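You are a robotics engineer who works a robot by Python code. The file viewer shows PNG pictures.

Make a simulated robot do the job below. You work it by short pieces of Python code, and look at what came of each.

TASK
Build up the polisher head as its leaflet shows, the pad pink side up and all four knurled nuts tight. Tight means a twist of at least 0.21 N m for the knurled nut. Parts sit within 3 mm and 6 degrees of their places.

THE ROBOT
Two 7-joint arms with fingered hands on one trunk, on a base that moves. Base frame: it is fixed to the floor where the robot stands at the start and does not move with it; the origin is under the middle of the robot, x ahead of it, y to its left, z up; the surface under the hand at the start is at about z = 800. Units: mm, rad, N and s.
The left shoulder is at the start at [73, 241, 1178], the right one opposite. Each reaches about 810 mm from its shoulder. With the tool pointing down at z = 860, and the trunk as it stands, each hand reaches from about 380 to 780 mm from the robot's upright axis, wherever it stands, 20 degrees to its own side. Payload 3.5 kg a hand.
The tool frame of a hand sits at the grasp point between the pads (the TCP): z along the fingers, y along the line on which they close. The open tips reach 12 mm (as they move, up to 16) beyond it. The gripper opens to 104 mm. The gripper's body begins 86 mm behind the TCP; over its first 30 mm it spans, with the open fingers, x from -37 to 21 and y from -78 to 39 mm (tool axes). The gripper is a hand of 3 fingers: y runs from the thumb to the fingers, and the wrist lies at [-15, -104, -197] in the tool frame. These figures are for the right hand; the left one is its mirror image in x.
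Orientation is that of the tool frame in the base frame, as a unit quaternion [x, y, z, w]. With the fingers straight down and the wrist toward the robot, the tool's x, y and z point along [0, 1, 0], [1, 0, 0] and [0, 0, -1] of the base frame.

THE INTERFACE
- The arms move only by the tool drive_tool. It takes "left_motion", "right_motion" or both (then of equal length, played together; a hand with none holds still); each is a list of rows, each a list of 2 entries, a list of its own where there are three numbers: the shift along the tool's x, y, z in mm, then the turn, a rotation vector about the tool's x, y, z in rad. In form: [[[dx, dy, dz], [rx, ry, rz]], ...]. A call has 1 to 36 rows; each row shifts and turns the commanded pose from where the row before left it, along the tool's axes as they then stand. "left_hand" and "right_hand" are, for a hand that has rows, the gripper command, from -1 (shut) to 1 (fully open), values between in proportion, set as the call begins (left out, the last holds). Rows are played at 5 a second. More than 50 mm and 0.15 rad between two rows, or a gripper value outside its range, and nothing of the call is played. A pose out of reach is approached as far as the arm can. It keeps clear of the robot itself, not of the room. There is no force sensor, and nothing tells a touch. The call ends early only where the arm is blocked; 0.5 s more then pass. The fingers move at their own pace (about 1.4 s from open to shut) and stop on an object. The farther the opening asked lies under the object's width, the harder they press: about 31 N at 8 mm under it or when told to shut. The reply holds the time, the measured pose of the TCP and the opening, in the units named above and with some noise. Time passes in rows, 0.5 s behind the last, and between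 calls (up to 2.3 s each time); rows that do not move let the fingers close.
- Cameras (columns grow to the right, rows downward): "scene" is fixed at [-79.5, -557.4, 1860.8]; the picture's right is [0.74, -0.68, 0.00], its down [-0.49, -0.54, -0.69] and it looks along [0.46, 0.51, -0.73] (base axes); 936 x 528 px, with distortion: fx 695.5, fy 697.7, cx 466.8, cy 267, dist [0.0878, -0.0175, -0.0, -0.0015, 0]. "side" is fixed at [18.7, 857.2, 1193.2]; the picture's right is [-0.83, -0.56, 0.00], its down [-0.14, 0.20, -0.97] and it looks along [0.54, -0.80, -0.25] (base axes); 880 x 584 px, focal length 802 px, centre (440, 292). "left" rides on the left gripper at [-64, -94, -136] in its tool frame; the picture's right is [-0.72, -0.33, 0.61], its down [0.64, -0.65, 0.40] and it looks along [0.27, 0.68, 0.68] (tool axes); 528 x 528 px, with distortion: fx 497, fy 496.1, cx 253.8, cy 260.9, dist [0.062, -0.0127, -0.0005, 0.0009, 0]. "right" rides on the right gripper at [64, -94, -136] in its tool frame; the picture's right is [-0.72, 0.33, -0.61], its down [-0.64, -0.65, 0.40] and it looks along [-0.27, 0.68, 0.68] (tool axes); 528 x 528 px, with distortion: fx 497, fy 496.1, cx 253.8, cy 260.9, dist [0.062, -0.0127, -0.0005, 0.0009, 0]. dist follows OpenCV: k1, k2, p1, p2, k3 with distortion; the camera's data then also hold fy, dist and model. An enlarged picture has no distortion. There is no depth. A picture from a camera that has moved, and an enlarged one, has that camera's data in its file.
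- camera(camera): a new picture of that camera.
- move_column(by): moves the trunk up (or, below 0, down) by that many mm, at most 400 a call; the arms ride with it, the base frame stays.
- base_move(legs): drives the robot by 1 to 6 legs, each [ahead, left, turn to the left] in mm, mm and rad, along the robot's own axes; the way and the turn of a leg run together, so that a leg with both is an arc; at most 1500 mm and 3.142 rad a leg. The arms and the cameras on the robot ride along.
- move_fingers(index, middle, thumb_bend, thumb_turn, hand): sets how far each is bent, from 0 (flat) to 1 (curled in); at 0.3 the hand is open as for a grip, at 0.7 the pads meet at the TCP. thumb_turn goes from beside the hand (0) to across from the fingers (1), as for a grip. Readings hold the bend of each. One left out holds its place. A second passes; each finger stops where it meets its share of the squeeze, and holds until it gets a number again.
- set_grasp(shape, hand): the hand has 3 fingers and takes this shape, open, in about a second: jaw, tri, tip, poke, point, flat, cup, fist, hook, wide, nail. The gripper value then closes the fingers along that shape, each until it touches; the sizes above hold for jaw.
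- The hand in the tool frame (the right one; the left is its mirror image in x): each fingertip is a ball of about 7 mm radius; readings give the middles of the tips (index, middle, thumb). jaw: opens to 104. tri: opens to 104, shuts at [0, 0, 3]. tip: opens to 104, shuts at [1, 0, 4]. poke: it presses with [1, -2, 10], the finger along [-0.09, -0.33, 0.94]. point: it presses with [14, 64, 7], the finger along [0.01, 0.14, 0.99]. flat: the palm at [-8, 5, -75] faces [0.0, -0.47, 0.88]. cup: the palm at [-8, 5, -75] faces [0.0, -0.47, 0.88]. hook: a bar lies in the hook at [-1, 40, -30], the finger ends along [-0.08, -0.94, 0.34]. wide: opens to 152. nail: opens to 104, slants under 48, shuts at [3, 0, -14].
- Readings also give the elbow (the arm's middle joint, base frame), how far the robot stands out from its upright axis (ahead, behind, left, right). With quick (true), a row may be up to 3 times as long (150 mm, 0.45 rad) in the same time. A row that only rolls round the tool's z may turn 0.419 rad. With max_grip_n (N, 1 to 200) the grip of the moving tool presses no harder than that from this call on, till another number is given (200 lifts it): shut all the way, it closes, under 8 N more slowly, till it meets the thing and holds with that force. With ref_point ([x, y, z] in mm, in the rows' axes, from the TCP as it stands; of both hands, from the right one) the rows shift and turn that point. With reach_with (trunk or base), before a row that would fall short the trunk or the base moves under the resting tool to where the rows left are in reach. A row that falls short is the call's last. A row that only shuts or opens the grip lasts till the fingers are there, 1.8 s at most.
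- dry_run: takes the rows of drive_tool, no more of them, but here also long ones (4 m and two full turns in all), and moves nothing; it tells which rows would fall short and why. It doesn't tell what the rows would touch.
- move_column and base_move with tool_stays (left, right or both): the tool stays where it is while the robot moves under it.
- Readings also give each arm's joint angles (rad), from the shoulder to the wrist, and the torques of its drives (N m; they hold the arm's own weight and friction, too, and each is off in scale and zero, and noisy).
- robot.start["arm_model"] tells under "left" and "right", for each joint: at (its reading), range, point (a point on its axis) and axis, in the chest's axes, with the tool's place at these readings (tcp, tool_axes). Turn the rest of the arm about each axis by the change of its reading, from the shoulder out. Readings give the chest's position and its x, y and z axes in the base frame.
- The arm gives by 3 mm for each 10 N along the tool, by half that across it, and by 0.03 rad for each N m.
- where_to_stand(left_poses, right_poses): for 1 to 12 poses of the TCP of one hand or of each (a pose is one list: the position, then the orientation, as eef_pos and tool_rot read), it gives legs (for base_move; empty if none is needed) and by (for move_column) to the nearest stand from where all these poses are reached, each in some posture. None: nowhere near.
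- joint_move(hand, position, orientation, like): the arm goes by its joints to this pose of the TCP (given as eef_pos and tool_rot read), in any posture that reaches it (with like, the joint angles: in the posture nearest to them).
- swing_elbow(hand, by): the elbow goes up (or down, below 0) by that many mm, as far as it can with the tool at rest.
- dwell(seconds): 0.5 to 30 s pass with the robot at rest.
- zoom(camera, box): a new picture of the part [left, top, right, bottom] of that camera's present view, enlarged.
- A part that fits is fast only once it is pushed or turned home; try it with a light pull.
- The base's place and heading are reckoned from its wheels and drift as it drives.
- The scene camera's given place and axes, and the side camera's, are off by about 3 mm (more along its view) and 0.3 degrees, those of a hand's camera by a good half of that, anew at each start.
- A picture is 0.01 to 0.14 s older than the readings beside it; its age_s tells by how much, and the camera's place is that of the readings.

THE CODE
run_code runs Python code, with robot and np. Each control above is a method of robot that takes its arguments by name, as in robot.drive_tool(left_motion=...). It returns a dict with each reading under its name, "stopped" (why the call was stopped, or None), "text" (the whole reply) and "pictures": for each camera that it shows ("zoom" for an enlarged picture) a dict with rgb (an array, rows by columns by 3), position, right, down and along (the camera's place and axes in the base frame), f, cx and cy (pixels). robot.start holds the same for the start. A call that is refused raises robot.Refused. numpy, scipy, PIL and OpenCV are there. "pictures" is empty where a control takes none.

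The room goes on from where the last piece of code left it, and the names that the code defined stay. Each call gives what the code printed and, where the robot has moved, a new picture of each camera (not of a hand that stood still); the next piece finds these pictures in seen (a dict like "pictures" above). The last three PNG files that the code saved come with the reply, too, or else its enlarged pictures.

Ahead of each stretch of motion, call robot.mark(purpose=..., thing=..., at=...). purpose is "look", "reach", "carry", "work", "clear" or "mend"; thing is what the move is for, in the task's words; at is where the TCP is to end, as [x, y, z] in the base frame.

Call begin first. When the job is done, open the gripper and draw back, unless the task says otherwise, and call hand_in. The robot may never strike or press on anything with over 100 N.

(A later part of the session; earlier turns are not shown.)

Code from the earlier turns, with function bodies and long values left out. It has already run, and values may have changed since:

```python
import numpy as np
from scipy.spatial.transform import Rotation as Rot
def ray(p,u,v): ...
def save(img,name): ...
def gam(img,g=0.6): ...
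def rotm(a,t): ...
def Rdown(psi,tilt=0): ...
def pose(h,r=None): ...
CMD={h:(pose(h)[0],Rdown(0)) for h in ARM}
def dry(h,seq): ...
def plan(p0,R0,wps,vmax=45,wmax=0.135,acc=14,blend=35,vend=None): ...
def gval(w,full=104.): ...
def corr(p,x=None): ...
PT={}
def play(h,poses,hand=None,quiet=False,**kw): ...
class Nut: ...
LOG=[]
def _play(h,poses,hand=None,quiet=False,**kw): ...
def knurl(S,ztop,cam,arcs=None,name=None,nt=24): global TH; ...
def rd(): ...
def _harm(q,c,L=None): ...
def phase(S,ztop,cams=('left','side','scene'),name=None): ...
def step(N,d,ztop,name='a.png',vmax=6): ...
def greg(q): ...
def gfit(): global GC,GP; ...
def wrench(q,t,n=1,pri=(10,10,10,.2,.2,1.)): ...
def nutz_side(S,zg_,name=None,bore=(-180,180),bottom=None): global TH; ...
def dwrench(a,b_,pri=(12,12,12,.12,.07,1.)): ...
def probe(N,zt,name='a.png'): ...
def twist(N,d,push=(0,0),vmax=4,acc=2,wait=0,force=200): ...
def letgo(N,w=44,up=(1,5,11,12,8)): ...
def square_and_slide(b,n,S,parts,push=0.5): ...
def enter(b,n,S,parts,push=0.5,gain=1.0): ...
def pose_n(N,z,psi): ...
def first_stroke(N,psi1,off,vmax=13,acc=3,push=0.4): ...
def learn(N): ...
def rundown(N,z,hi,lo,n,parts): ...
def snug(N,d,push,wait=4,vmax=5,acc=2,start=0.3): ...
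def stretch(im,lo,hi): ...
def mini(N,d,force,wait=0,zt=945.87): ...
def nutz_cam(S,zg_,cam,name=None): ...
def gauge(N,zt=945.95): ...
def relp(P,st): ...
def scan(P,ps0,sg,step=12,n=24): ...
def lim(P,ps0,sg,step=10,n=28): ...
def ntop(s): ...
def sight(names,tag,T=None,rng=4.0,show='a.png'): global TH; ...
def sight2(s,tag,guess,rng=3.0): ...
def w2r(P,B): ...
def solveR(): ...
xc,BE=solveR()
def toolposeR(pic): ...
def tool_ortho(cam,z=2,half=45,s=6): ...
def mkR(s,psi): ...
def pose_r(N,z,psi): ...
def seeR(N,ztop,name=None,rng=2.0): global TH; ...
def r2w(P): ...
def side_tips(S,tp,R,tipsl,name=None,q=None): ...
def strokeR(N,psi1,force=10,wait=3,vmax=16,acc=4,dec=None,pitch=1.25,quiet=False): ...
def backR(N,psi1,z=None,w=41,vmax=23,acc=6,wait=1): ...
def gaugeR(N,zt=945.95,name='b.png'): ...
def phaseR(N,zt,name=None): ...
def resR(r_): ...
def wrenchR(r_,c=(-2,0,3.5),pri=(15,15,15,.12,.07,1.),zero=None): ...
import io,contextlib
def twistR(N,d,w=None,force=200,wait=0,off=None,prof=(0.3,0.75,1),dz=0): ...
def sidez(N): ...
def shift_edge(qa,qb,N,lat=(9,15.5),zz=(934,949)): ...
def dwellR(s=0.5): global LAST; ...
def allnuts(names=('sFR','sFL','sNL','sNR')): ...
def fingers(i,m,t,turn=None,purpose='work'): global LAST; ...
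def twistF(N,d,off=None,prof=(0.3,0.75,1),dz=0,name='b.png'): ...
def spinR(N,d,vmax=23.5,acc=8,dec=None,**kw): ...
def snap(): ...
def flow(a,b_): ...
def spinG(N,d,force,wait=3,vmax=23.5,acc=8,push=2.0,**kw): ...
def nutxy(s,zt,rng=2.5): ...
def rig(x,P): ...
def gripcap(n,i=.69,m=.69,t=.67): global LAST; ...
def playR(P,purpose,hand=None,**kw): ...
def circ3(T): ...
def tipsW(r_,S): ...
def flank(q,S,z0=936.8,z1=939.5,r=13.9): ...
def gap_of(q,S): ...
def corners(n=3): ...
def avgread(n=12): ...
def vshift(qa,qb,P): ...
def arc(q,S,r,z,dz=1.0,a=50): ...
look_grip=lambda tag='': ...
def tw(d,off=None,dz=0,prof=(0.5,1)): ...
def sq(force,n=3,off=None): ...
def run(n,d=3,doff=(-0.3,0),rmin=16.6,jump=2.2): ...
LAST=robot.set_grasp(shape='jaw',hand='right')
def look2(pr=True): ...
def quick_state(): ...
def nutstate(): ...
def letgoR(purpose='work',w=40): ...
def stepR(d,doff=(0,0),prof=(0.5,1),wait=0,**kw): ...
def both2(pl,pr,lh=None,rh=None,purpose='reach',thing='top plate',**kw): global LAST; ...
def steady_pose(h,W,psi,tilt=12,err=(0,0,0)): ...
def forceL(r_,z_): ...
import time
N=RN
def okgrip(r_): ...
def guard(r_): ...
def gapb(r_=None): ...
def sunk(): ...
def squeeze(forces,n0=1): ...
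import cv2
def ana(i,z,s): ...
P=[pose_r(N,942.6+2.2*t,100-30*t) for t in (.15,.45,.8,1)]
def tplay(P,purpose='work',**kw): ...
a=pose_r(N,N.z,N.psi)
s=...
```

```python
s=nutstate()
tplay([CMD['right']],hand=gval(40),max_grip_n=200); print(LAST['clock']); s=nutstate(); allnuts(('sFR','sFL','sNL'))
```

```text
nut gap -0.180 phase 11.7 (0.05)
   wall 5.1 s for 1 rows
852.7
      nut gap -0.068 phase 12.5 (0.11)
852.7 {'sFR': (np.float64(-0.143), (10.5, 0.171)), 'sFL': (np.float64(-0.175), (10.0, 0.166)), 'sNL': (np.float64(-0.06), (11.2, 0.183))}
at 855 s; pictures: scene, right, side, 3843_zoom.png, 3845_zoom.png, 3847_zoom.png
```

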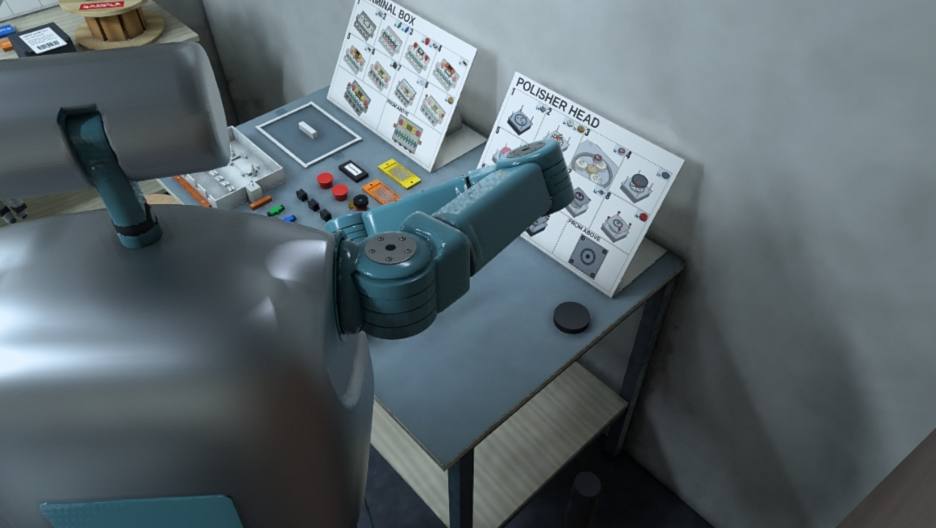

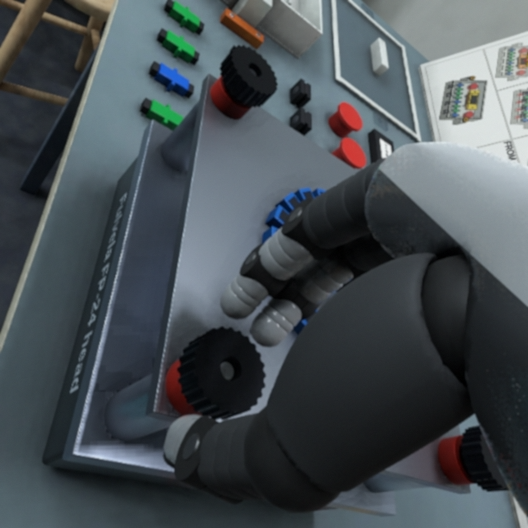

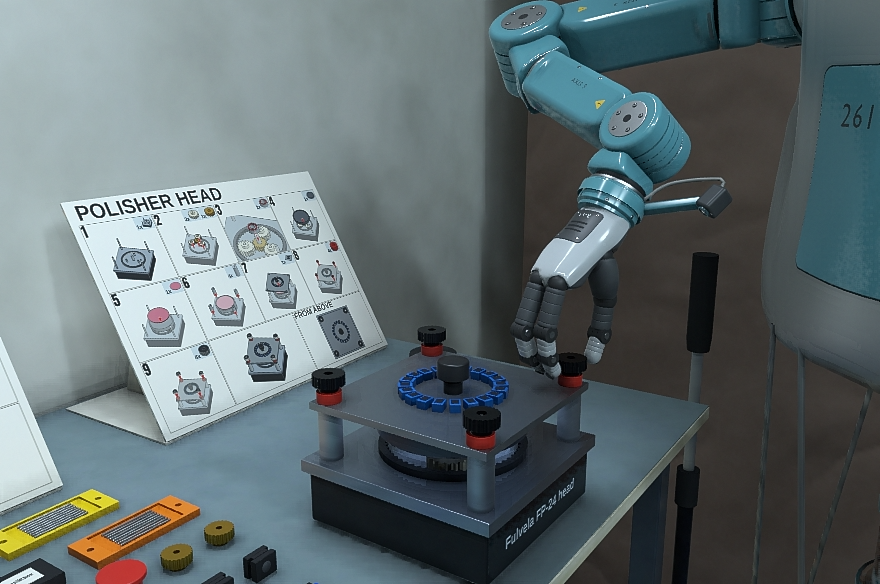

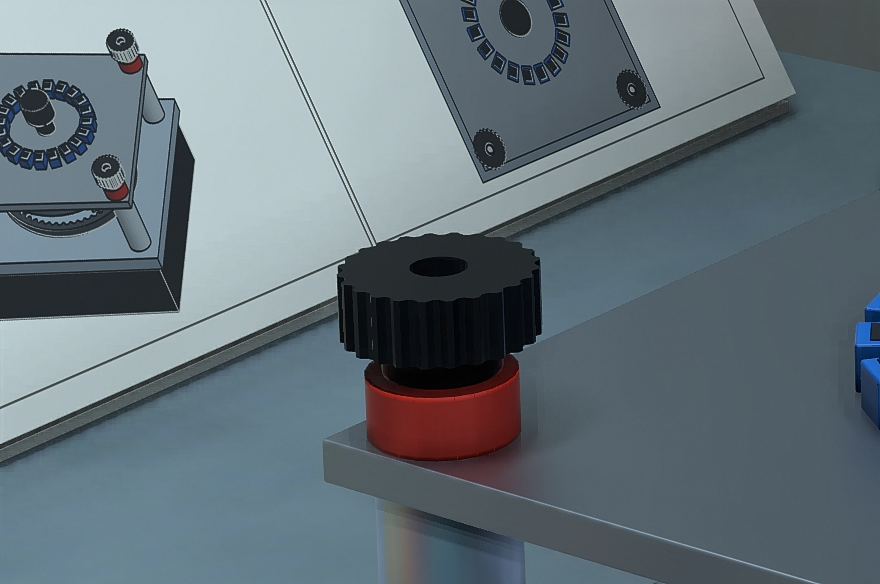

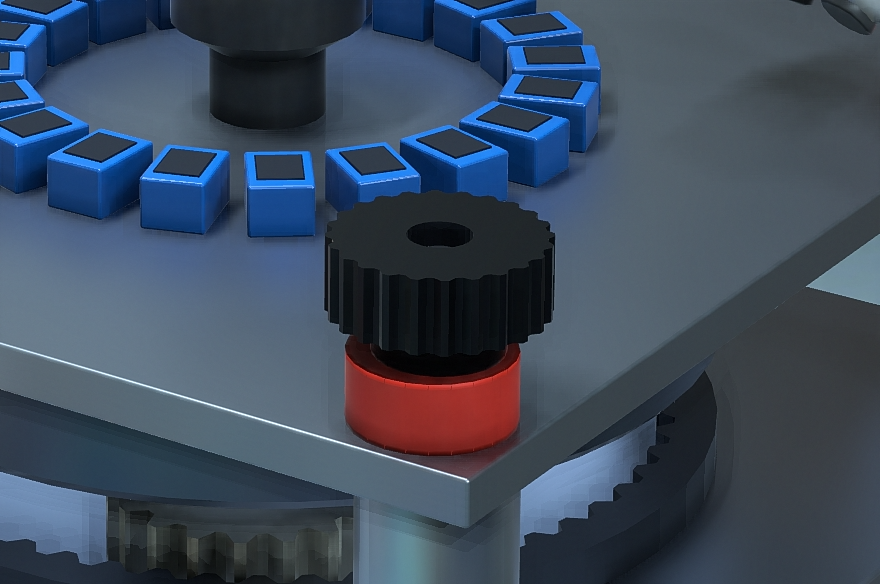

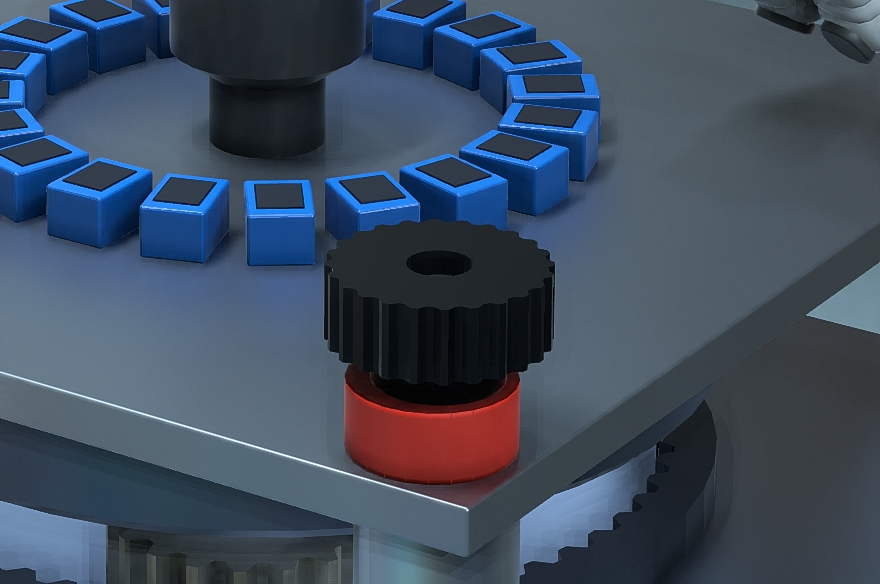

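```python
PALM={'right':np.array([-8,5,-75.]),'left':np.array([8,5,-75.])}
def palm_pose(h,s,head,z,tilt=28.1,roll=0,off=(0,0),err=(0,0,0)):
    """palm point over nut s (off: nut's place on the palm, [left, ahead] mm)"""
    Rh=Rdown(head); R=Rh@rotm(np.array([0,1.,0]),np.radians(roll))@rotm(np.array([1.,0,0]),-np.radians(tilt))
    c=np.r_[w2r(ntop(s),BE)[:2],z]-Rh@np.r_[off,0]
    return (c-R@PALM[h]-np.array(err),R)
def wts(h,poses):
    L=[list(map(float,p))+list(map(float,Rot.from_matrix(R).as_quat())) for p,R in poses]
    r=robot.where_to_stand(**{h+'_poses':L}); return r
r=wts('right',[palm_pose('right','sNR',0,946)]); print(r['text'],{k:v for k,v in r.items() if k not in('text','pictures')})
for h in ('right','left'):
    for s in ('sNR','sFR','sFL','sNL'):
        ok=[]
        for head in range(-60,181,20):
            r=wts(h,[palm_pose(h,s,head,946)])
            if r.get('legs')==[] and not r.get('by'): ok.append(head)
        print(h,s,ok)
```

```text
legs: []
by: 0.0 {'stopped': None, 'legs': [], 'by': 0.0}
right sNR [0, 20, 40, 60, 80, 100, 120, 140, 160]
right sFR [0, 20, 40, 60, 80, 100]
right sFL []
right sNL [60, 80, 100]
left sNR [-40, -20, 0, 20, 40]
left sFR []
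left sFL []
left sNL [0, 20, 40]
at 866 s; pictures: scene, side
```

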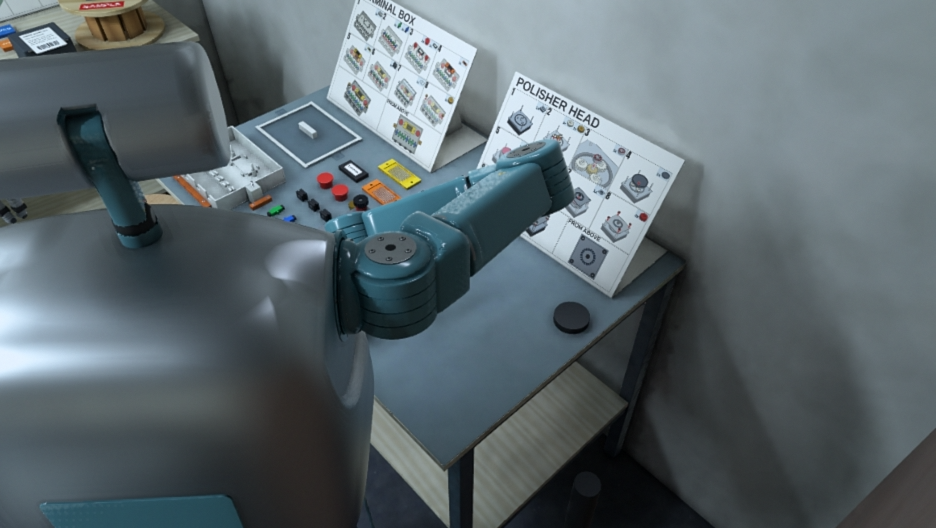

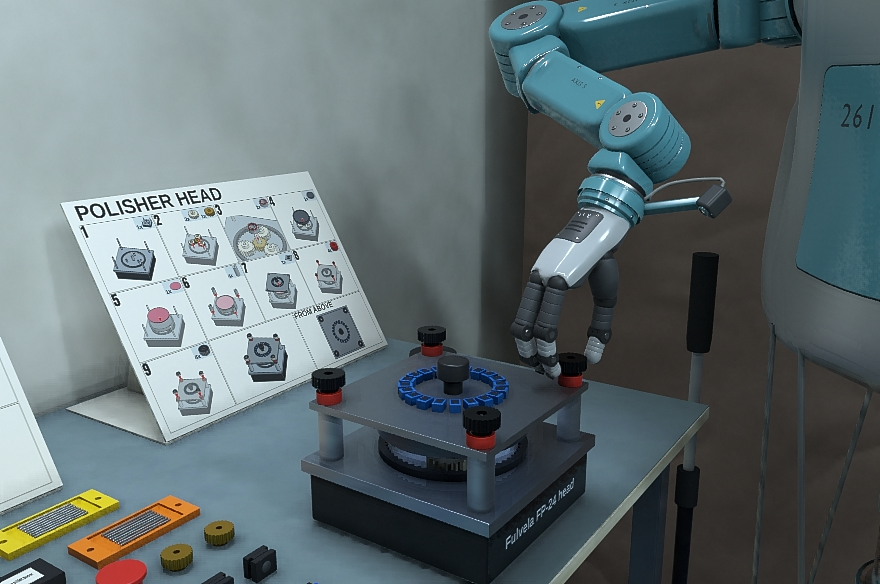

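```python
p0,R0=CMD['right']
playR(plan(p0,R0,[(p0+[0,0,40],R0)],vmax=25,acc=10),'clear',quiet=True)
robot.mark(purpose='reach',thing='knurled nut',at=r2w(palm_pose('right','sNR',110,946)[0]).tolist())
LAST=robot.set_grasp(shape='flat',hand='right'); print(LAST['right_shape'],LAST['right_bend'],LAST['right_fingertips'],LAST['right_gripper_width'])
a=palm_pose('right','sNR',110,946+45,err=(0.5,-1,-2)); p0,R0=CMD['right']
P=plan(p0,R0,[a],vmax=35,acc=12)
# lowest points of the flat hand on the way
pts=np.array(LAST['right_fingertips']+[[64,-94,-136],[-8,5,-75]])
print([ (np.array([p+R@x for x in pts])[:,2].min()).round() for p,R in P]); print(dry('right',P)['text'])
```

```text
flat [0.04, 0.05, 0.34, 0.2] [[10.7, 92.0, -19.5], [-11.0, 100.9, -13.1], [45.6, 53.2, -45.2]] 96.0
[np.float64(1000.0), np.float64(998.0), np.float64(996.0), np.float64(994.0), np.float64(991.0), np.float64(989.0), np.float64(987.0), np.float64(985.0), np.float64(984.0)]
every row is in reach
right fingertips at the last pose, as now bent (base frame): [[261.0, 289.0, 986.0], [279.0, 306.0, 984.0], [246.0, 234.0, 990.0]]
at 870 s; pictures: scene, right, side
```

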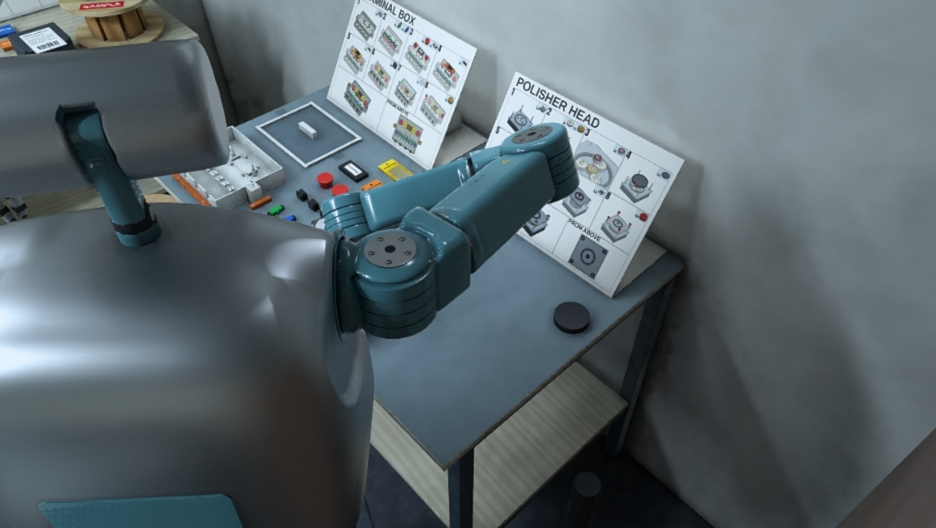

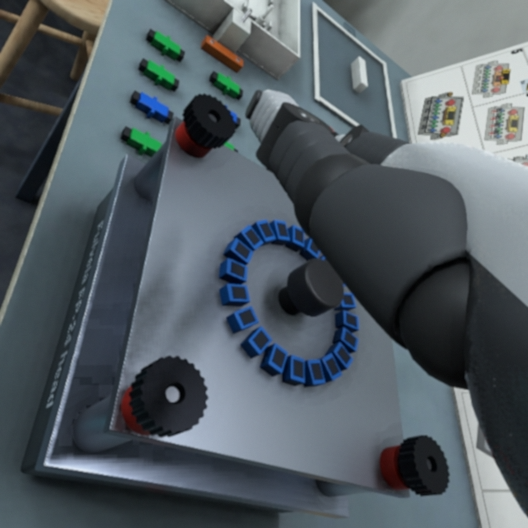

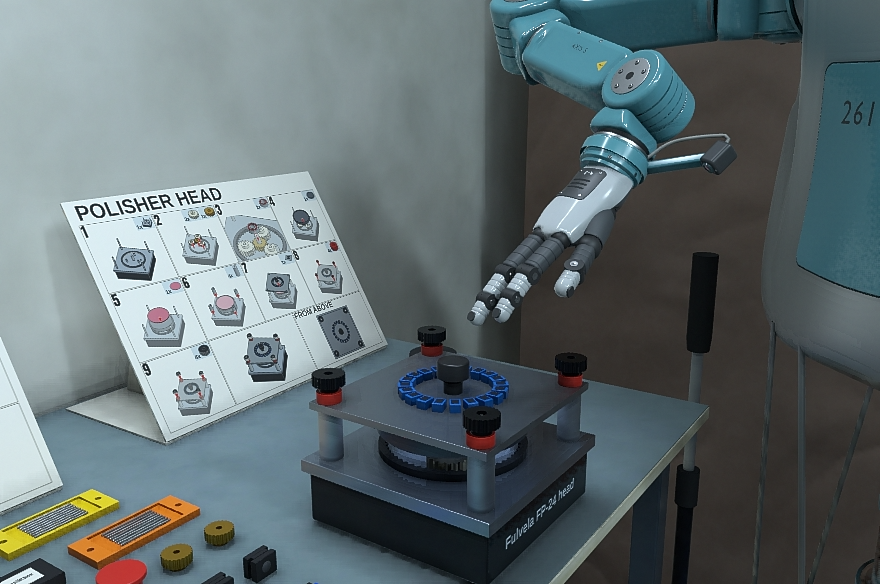

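```python
r=robot.zoom(camera='side',box=[450,130,740,330]); save(gam(r['pictures']['zoom']['rgb'],.7),'a.png'); ZA=r['pictures']['zoom']; PA=pose('right')
playR(P,'reach',quiet=True); free1=LAST; print(LAST['clock'],LAST['stopped'],LAST['right_joint angles'],LAST['right_elbow'])
r=robot.zoom(camera='side',box=[470,230,740,410]); save(gam(r['pictures']['zoom']['rgb'],.7),'b.png')
```

```text
874.9 None [1.054, 0.995, -1.812, 2.094, -0.595, -0.218, 1.573] [490.3, -158.9, 1177.6]
at 875 s; pictures: scene, right, side, a.png, b.png
```

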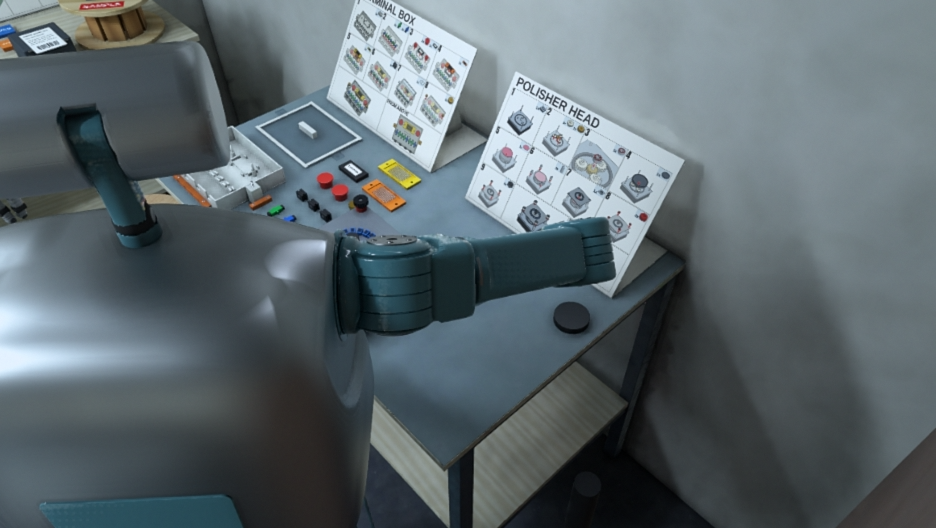

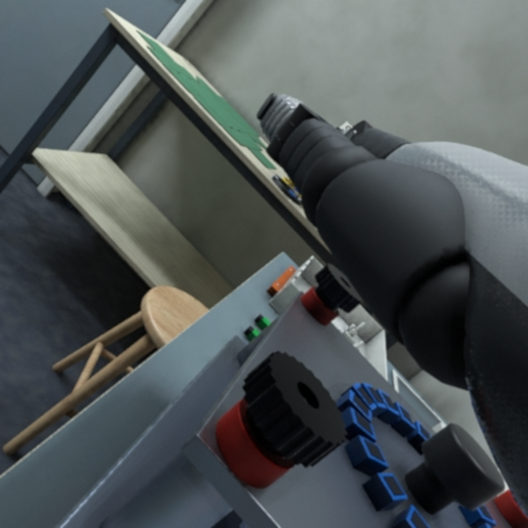

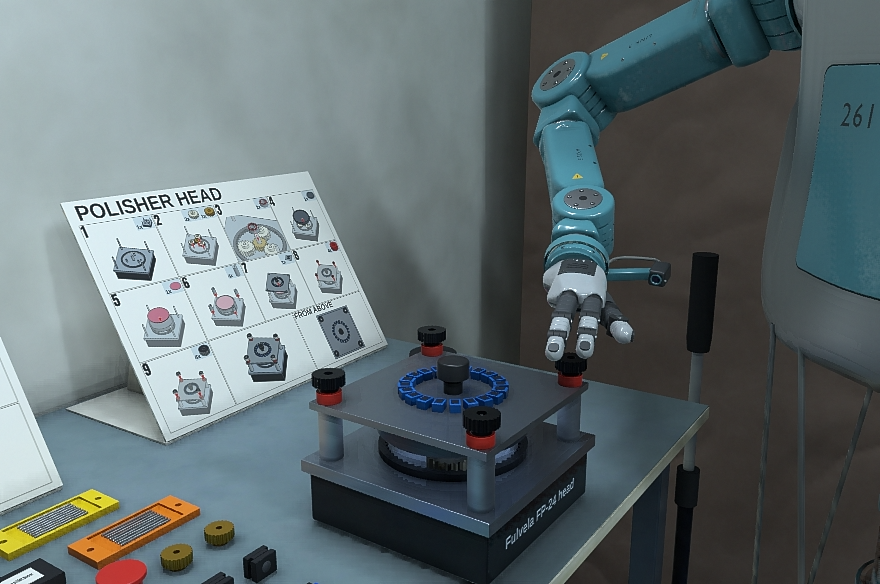

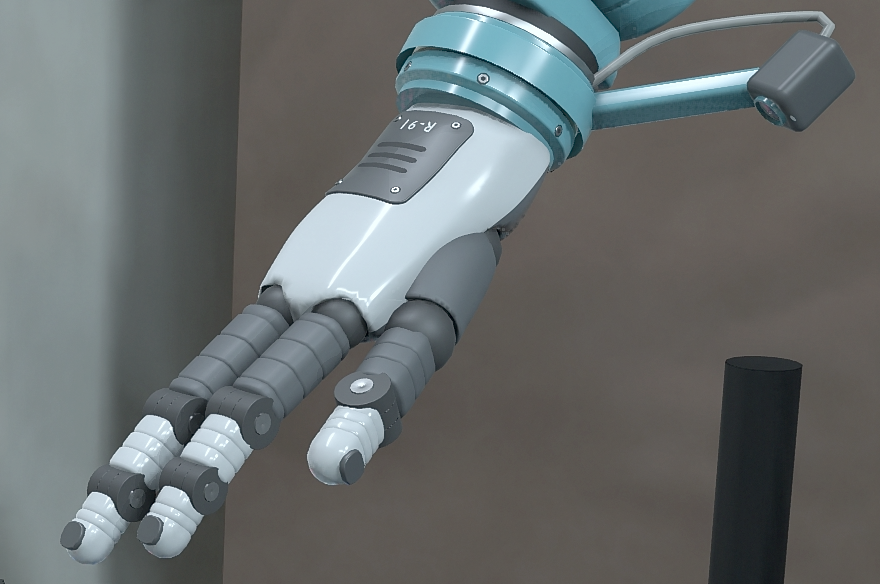

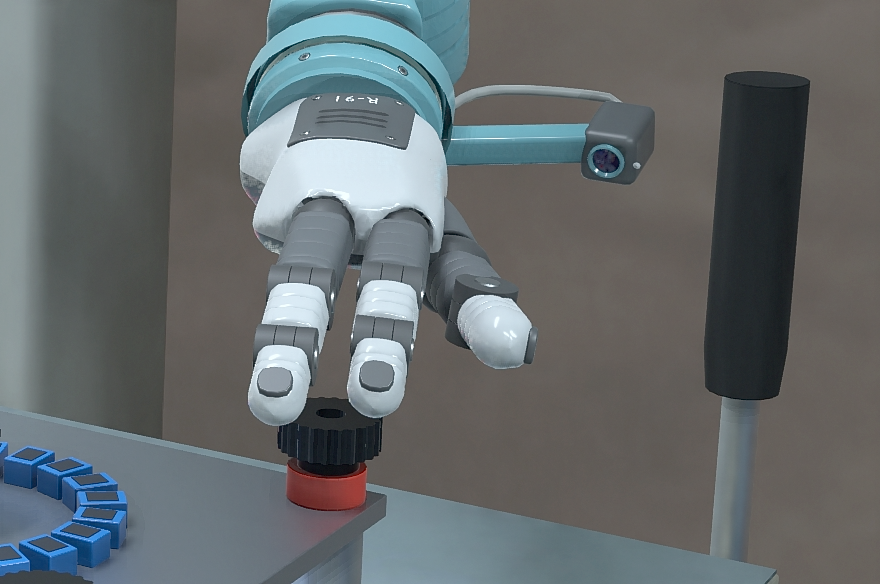

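```python
fingers(0,0,0.15,0,purpose='reach')
r=robot.camera(camera='right'); H1=dict(r['pictures']['right']); 
def draw_tool(pic,pts,img=None,col=(0,255,0)):
    img=gam(pic['rgb'],.6).copy() if img is None else img
    C=np.array([64,-94,-136.]); ax=np.array([[-0.72,0.33,-0.61],[-0.64,-0.65,0.40],[-0.27,0.68,0.68]])
    for p in pts:
        x=ax@(np.array(p)-C); n=x[:2]/x[2]; r2=n@n; k=1+0.062*r2-0.0127*r2*r2
        cv2.circle(img,(int(253.8+497*n[0]*k),int(260.9+496.1*n[1]*k)),2,col,-1)
    return img
nP=np.array([0,-0.471,0.882]); uP=np.array([0,0.882,0.471]); xP=np.array([1.,0,0])
ring=[PALM['right']+14.5*(np.cos(t)*xP+np.sin(t)*uP) for t in np.linspace(0,2*np.pi,24)]
img=draw_tool(H1,ring+[PALM['right']]); img=draw_tool(H1,[p+10*nP for p in ring],img,(255,0,0)); save(img,'a.png')
r=robot.zoom(camera='side',box=[500,240,680,360]); save(gam(r['pictures']['zoom']['rgb'],.7),'b.png'); ZB=r['pictures']['zoom']
```

```text
876.6 [0.01, 0.0, 0.32, 0.01] [[11.9, 95.9, -25.5], [-11.1, 105.0, -19.2], [102.1, -1.6, -66.1]] w 123.3 err [ 1.2 -1.4 -2.4]
at 877 s; pictures: scene, right, side, a.png, b.png
```

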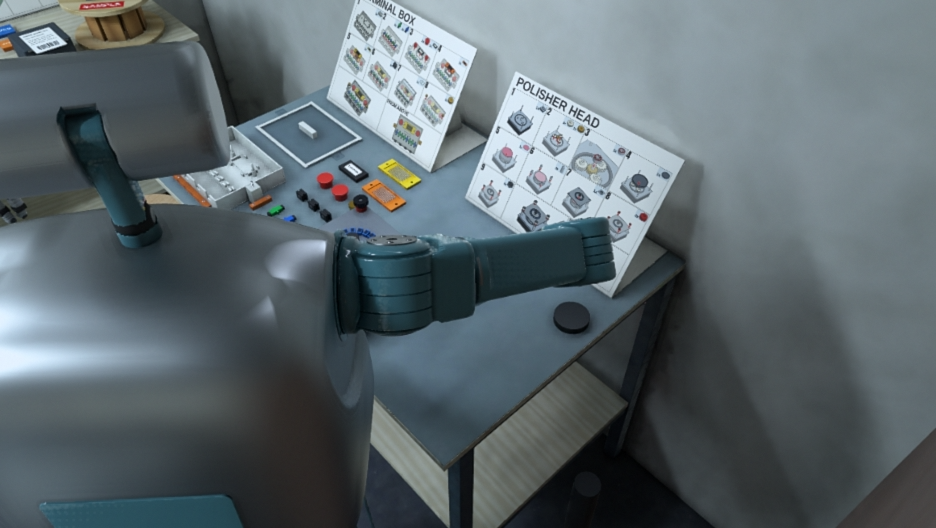

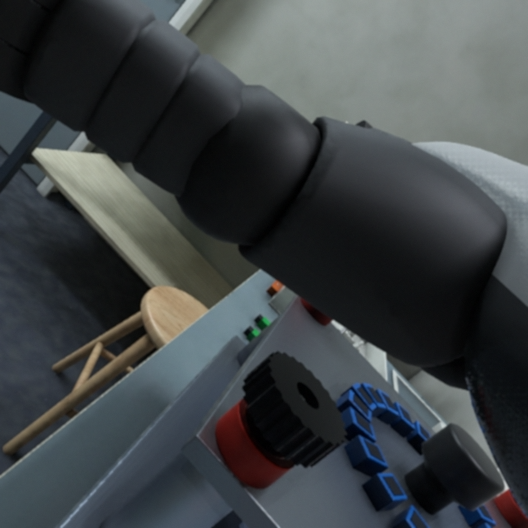

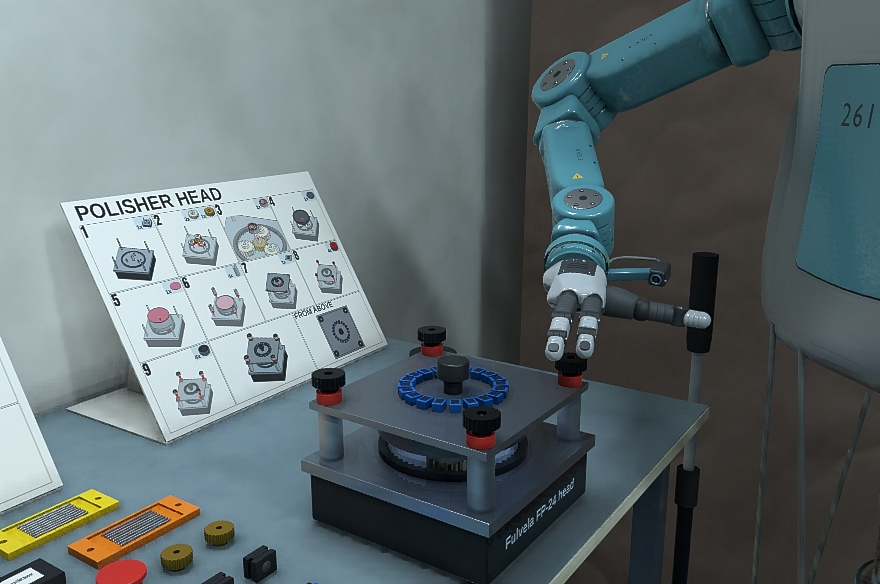

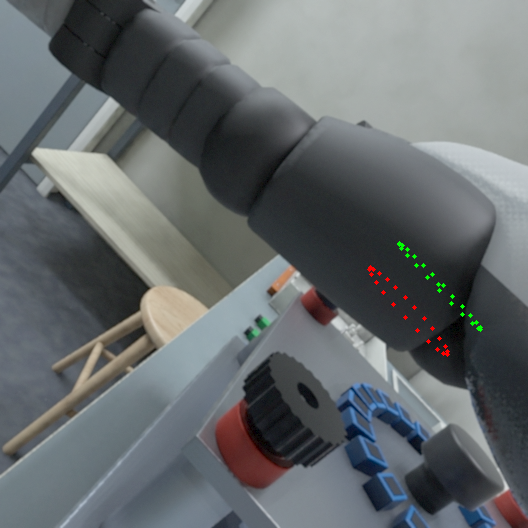

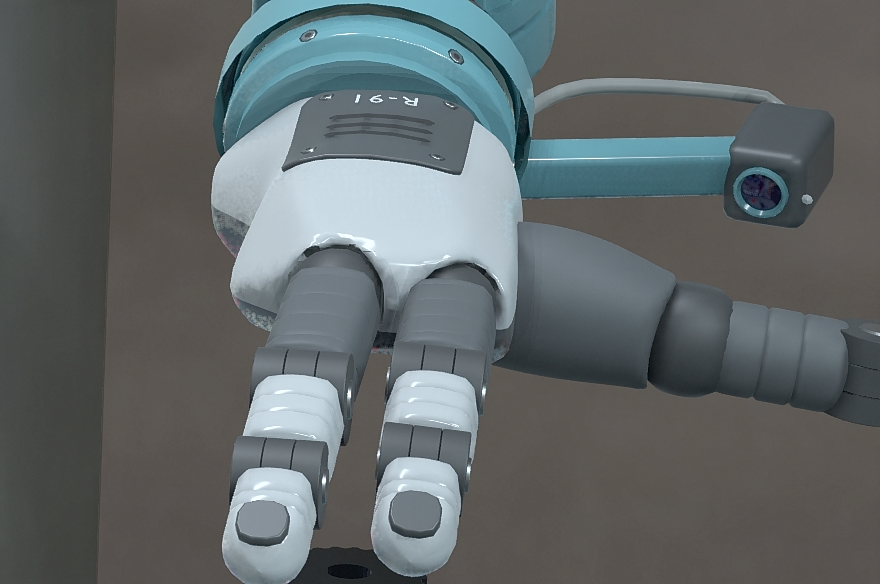

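```python
r=robot.zoom(camera='side',box=[530,250,620,330]); ZC=dict(r['pictures']['zoom']); ZC['cam']='side'; save(gam(ZC['rgb'],.7),'a.png')
print(ZC['rgb'].shape)
print(robot.start['arm_model']['right'])
```

```text
(584, 880, 3)
{'at': [1.45211, 0.27088, -0.9533, 1.91096, 0.75555, -2.00992, 1.15995], 'range': [[-1.15192, 2.96706], [-0.40143, 2.56563], [-2.56563, 2.56563], [0.03491, 2.51327], [-2.86234, 2.86234], [-2.00713, 2.00713], [-3.00197, 3.00197]], 'point': [[20.0, -173.5, 0.0], [20.0, -240.5, 0.0], [106.6, -264.7, -10.3], [316.8, -298.7, -18.6], [340.9, -224.5, 33.1], [331.4, -67.4, 138.3], [370.7, -67.4, 99.7]], 'axis': [[0.0, -1.0, 0.0], [-0.1184, 0.0, -0.993], [0.9567, -0.2677, -0.1141], [-0.0574, -0.5579, 0.8279], [-0.0503, 0.8298, 0.5557], [0.6419, -0.3994, 0.6545], [0.7139, -0.0002, -0.7003]], 'slides': [False, False, False, False, False, False, False], 'tcp': [464.0, -52.3, -41.3], 'tool_axes': [[0.0002, 1.0, -0.0001], [0.9889, -0.0002, 0.1487], [0.1487, -0.0001, -0.9889]]}
at 879 s; pictures: a.png
```

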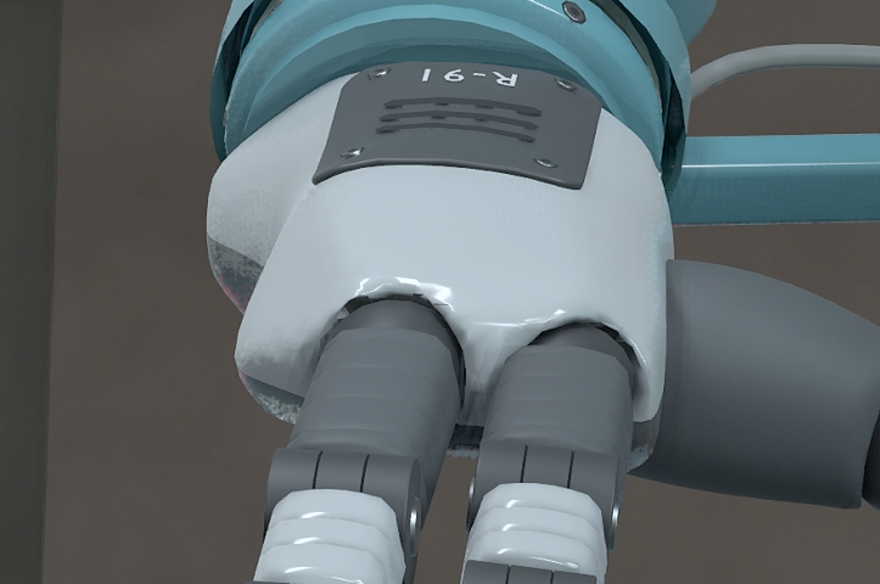

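```python
def handframe():
    raw=dict(robot.camera(camera='right')['pictures']['right']); raw['cam']='right'; tp,R=toolposeR(raw); return tp,R
tp,Rt=handframe(); print(tp,CMD['right'][0],pose('right')[0])
B=np.array([xP,uP,nP])
def to_hand(Pw,tp,Rt): return B@(Rt.T@(w2r(Pw,BE)-tp)-PALM['right'])
q=corr(ZC)
def hray(q,u,v,tp,Rt,U):
    o,d=ray(q,u,v); a=to_hand(o,tp,Rt); b=to_hand(o+d*700,tp,Rt); t=(U-a[1])/(b[1]-a[1]); return (a+t*(b-a)).round(1)
for nm,uv,U in [('front side',(235,358),5),('f2',(243,385),5),('f3',(265,410),5),('f4',(295,423),5),('mid bottom',(465,455),5),('left bottom',(630,475),5),('left side',(660,420),5),('mid MCP',(390,370),5),('idx MCP',(572,385),5),('heel side',(207,225),-60),('h2',(215,275),-60),('h3',(240,312),-60),('top',(450,165),-25)]:
    print(nm,hray(q,*uv,tp,Rt,U),hray(q,*uv,tp,Rt,U-15))
qa=dict(ZA); qa['cam']='side'; qa=corr(qa)
def hr2(q,u,v,P,X):
    o,d=ray(q,u,v); a=to_hand(o,*P); b=to_hand(o+d*700,*P); t=(X-a[0])/(b[0]-a[0]); return (a+t*(b-a)).round(1)
for nm,uv,X in [('idx MCP',(338,322),14),('mid MCP',(275,305),-8),('shell front left corner',(372,333),26),('shell front right',(260,290),-18),('idx tip',(168,535),18.7),('thumb MCP',(420,332),35),('heel left',(550,170),22)]:
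    print(nm,hr2(qa,*uv,PA,X))
```

```text
[294.57 224.27 920.3 ] [295.33 225.54 924.49] [296.5 224.1 922.1]
front side [-24.9   5.  -13.9] [-26.9 -10.   -9.9]
f2 [-23.8   5.  -10.4] [-25.7 -10.   -6.4]
f3 [-21.    5.   -7.3] [-22.8 -10.   -3.2]
f4 [-17.1   5.   -5.9] [-18.9 -10.   -1.7]
mid bottom [ 4.3  5.  -3.1] [  2.9 -10.    1.1]
left bottom [24.7  5.  -1.8] [ 23.8 -10.    2.4]
left side [28.   5.  -9.2] [ 27.2 -10.   -5.1]
mid MCP [ -5.4   5.  -13.5] [ -7.  -10.   -9.5]
idx MCP [ 17.1   5.  -13. ] [ 16.1 -10.   -9. ]
heel side [-37.6 -60.  -15.2] [-39.7 -75.  -11.6]
h2 [-36.4 -60.   -8.2] [-38.4 -75.   -4.5]
h3 [-32.8 -60.   -3.2] [-34.7 -75.    0.7]
top [ -1.7 -25.  -33.4] [ -3.1 -40.  -30. ]
idx MCP [ 14.   15.9 -10.5]
mid MCP [ -8.   19.7 -15.6]
shell front left corner [26.  14.6 -7.7]
shell front right [-18.   15.9 -17. ]
idx tip [ 18.7 102.3   4.4]
thumb MCP [35.   4.8 -2.9]
heel left [ 22.  -74.8  -7.7]
at 881 s; pictures: none, as the robot has not moved
```

```python
class PP: pass
Q=PP(); Q.h='right'; Q.s='sNR'; Q.head=90; Q.tilt=24.6; Q.roll=-6; Q.off=np.array([-9.,5.]); Q.err=np.array([-0.8,-1.3,-4.]); Q.z=953
def qpose(z=None,off=None,head=None): return palm_pose(Q.h,Q.s,Q.head if head is None else head,Q.z if z is None else z,Q.tilt,Q.roll,Q.off if off is None else off,Q.err)
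def palm_state(zero=None,pr=True):
    tp,Rt=handframe(); pp=r2w(tp+Rt@PALM['right']); Rh=Rdown(Q.head); d=Rh.T@(ntop(Q.s)-pp); n=Rh.T@(Rt@nP)
    s='palm z %.1f nut at (left %.1f, ahead %.1f) lean(left-down %.1f, front-down %.1f)'%(pp[2],d[0],d[1],-np.degrees(n[0]),-np.degrees(n[1])); F=None
    if zero is not None:
        c=Rt.T@(w2r(np.r_[PT[Q.s][:2],946.1],BE)-tp)
        with contextlib.redirect_stdout(io.StringIO()): w=wrenchR(LAST,c=c,pri=(100,100,100,.7,.7,.5),zero=resR(zero))
        F=Rh.T@Rt@w[:3]; M=Rh.T@Rt@w[3:]; s+='\n     F(left,ahead,down) %s M(about left,ahead,down) %s'%(F.round(1),M.round(2))
    if pr: print(LAST['clock'],s)
    return pp,d,F
p0,R0=CMD['right']; P=plan(p0,R0,[(*qpose(968),10),qpose()],vmax=22,acc=7)
playR(P,'reach',quiet=True); free1=LAST; palm_state(free1); print(LAST['right_joint angles'],LAST['right_joint torques'],LAST['right_bend'])
r=robot.zoom(camera='side',box=[480,270,720,430]); save(gam(r['pictures']['zoom']['rgb'],.7),'b.png')
```

```text
884.9 palm z 954.2 nut at (left -8.2, ahead 5.0) lean(left-down 5.8, front-down 3.6)
     F(left,ahead,down) [0. 0. 0.] M(about left,ahead,down) [0. 0. 0.]
[0.963, 0.871, -1.904, 2.143, -0.567, -0.799, 1.527] [5.26, 2.52, 5.54, 5.44, -0.97, 0.1, 0.12] [0.01, 0.0, 0.17, 0.01]
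at 885 s; pictures: scene, right, side, b.png
```

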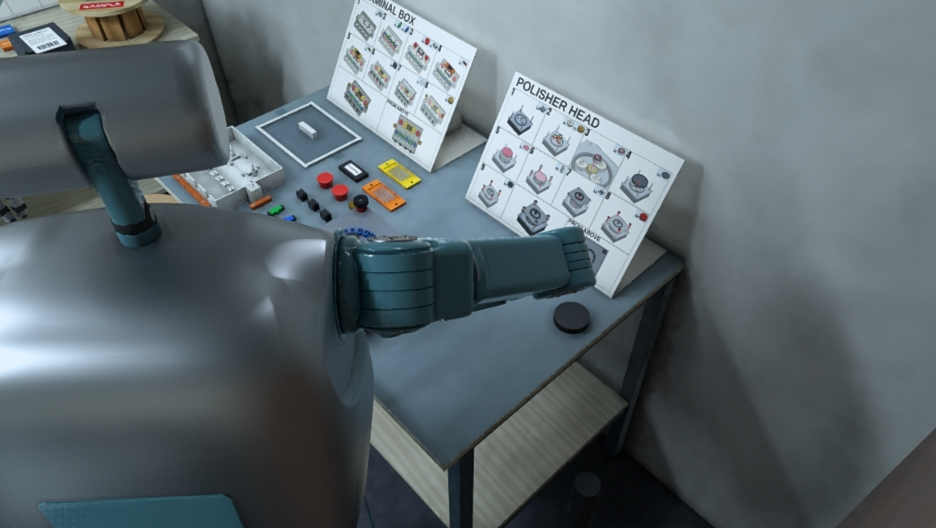

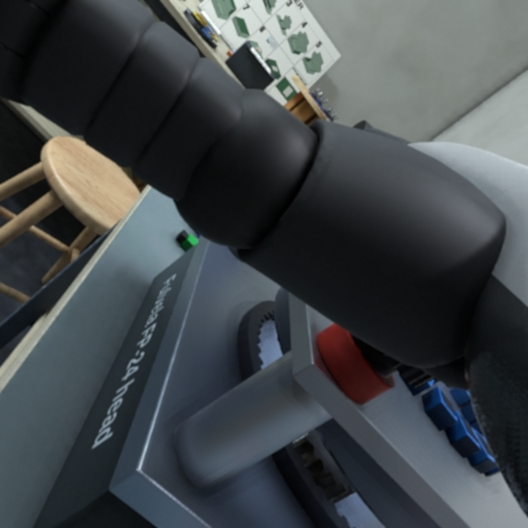

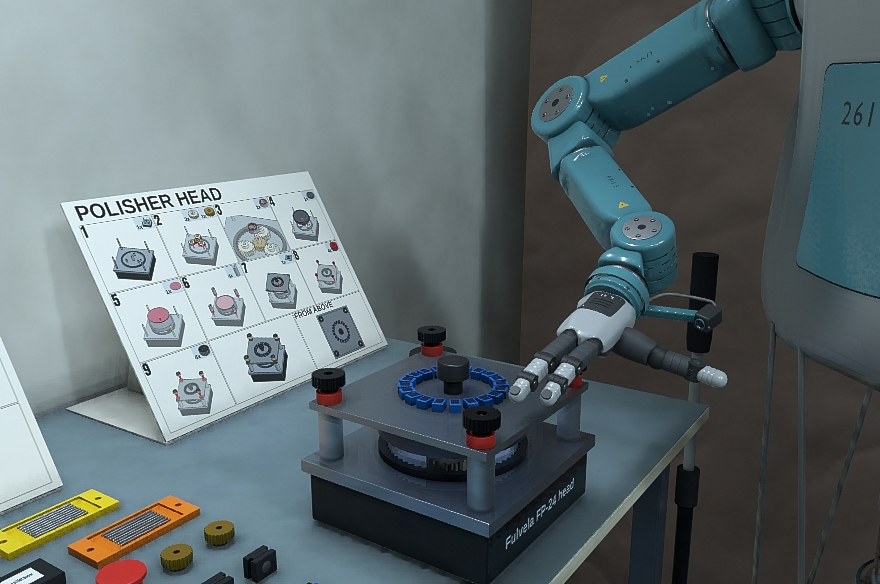

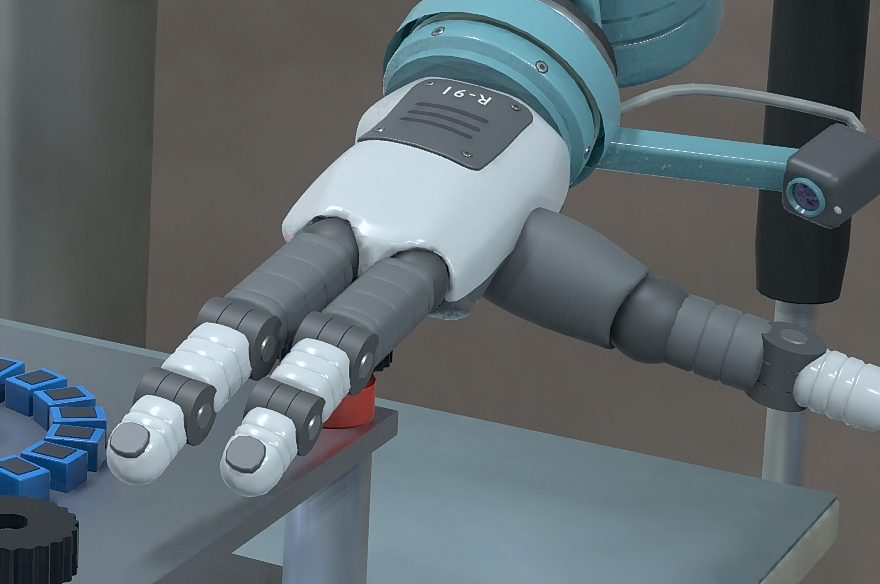

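```python
def qmove(z=None,off=None,head=None,n=3,purpose='work'):
    z1=Q.z if z is None else z; o1=Q.off if off is None else np.array(off,float); h1=Q.head if head is None else head
    T=(1-np.cos(np.pi*np.arange(1,n+1)/(n+.35)))/2; T=T/T[-1]
    P=[qpose(Q.z+(z1-Q.z)*t,Q.off+(o1-Q.off)*t,Q.head+(h1-Q.head)*t) for t in T]
    playR(P,purpose,quiet=True); Q.z,Q.off,Q.head=z1,o1,h1
    return palm_state(free1)
qmove(z=941,n=4); print(LAST['right_joint torques'],LAST['right_bend'])
```

```text
888.6 palm z 942.1 nut at (left -7.9, ahead 6.0) lean(left-down 5.8, front-down 3.7)
     F(left,ahead,down) [1.6 0.3 0.9] M(about left,ahead,down) [-0.01 -0.13  0.28]
[5.35, 1.91, 4.73, 5.55, -0.9, 0.04, 0.11] [0.01, 0.0, 0.17, 0.02]
at 889 s; pictures: scene, right, side
```

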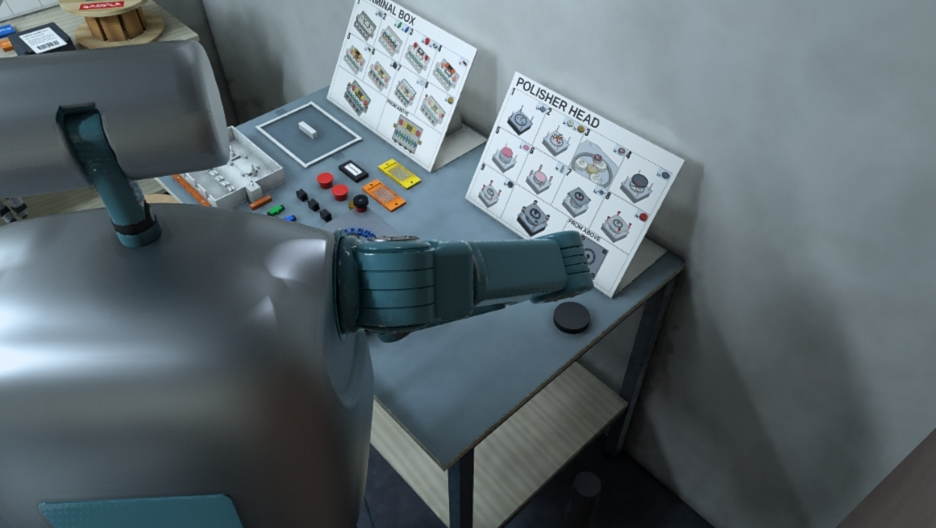

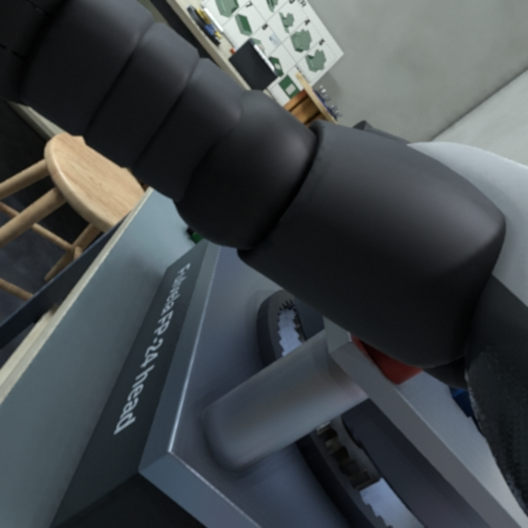

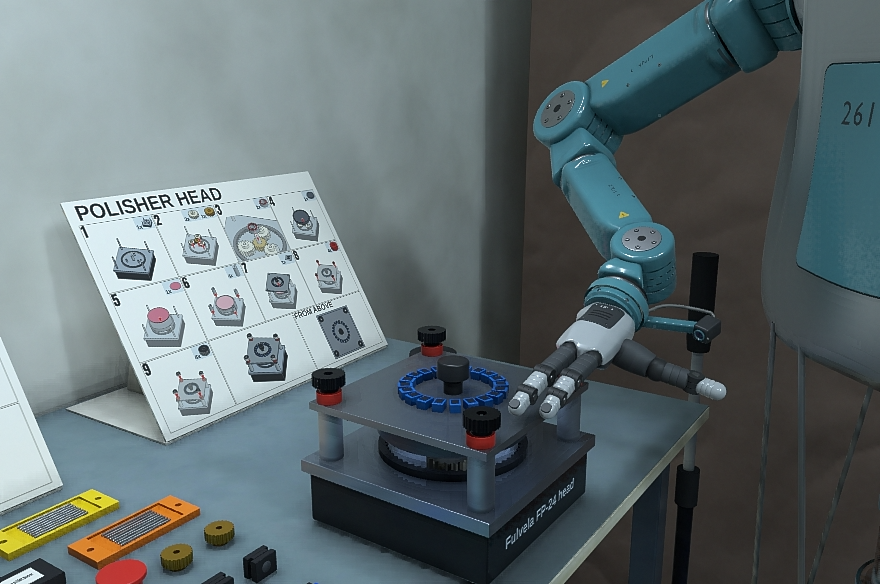

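```python
Q.tilt=25.6
qmove(z=937,n=2); print(LAST['right_joint torques'],LAST['right_bend'])
r=robot.zoom(camera='side',box=[480,300,660,440]); save(gam(r['pictures']['zoom']['rgb'],.7),'b.png')
```

```text
STOPPED clock: 891.7
left_eef_pos: [-60.5, 570.8, 1109.1]
left_tool_rot: [0.986, 0.168, 0.0, -0.003]
left_gripper_width: 97.3
left_shape: jaw
left_bend: [0.3, 0.3, 0.34, 0.97]
left_fingertips: [[-5.9, 57.9, 3.6], [10.6, 59.1, 4.1], [-1.0, -58.9, 2.1]]
left_joint angles: [2.019, 1.178, -2.053, 1.361, 2.33, -1.716, -1.937]
left_joint torques: [9.86, -3.46, 3.04, -0.79, 0.75, -0.14, 0.08]
left_elbow: [-269.6, 467.8, 1326.8]
right_eef_pos: [306.0, 220.0, 873.3]
right_tool_rot: [-0.012, 0.975, 0.218, 0.051]
right_gripper_width: 162.4
right_shape: fingers
right_bend: [0.01, 0.0, 0.17, 0.02]
right_fingertips: [[11.9, 95.9, -25.5], [-11.1, 105.0, -19.2], [108.2, -40.5, -85.9]]
right_joint angles: [0.918, 0.862, -1.887, 2.096, -0.639, -0.777, 1.567]
right_joint torques: [4.73, 3.22, 4.27, 6.06, -0.76, 0.16, 0.09]
right_elbow: [474.9, -142.6, 1140.2]
right joints allow a turn about the tool's z of: [2.443, -5.061]
trunk travel left (down, up): [-385.0, 369.0]
robot x, y, heading: [-1.4, 4.4, 0.86]
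stands out: [504.0, 240.0, 577.0, 520.0]
chest position: [16.5, 17.8, 1291.0]
chest axes: [[0.65, 0.7568, -0.0694], [-0.7586, 0.6515, 0.0001], [0.0453, 0.0526, 0.9976]]
stopped in row 2 (right hand): the arm was blocked; the commanded pose is now the measured one
right t 891.7 pos [306.  220.  873.3] err [ 0.94 -2.42  2.55] yaw 92.9 roterr(mrad) [-6.9 -0.1  0.4] w 162.4 stopped stopped in row 2 (right hand): the arm was blocked; the commanded pose is now the measured one
   q [0.918, 0.862, -1.887, 2.096, -0.639, -0.777, 1.567] tq [4.73, 3.22, 4.27, 6.06, -0.76, 0.16, 0.09] tips [[11.9, 95.9, -25.5], [-11.1, 105.0, -19.2], [108.2, -40.5, -85.9]] chest [16.5, 17.8, 1291.0]
Traceback (most recent call last):
  File "code242", line 4, in playR
    robot.mark(purpose=purpose,thing='knurled nut',at=r2w(P[-1][0]).tolist()); r=play('right',P,hand,**kw)
                                                                                 ~~~~^^^^^^^^^^^^^^^^^^^^^
  File "code25", line 15, in play
    r=_play(h,poses,hand,quiet,**kw)
  File "code129", line 4, in _play
    r=_play0(h,poses,hand,quiet,**kw); LOG.append({**{k:v for k,v in r.items() if k not in('pictures','text')},'cmd':CMD[h],'hand':hand}); return r
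  File "code17", line 44, in play
    print('STOPPED',r['text']); report(h); raise RuntimeError('stopped')
                                           ^^^^^^^^^^^^^^^^^^^^^^^^^^^^^
RuntimeError: stopped
at 892 s; pictures: scene, side
```

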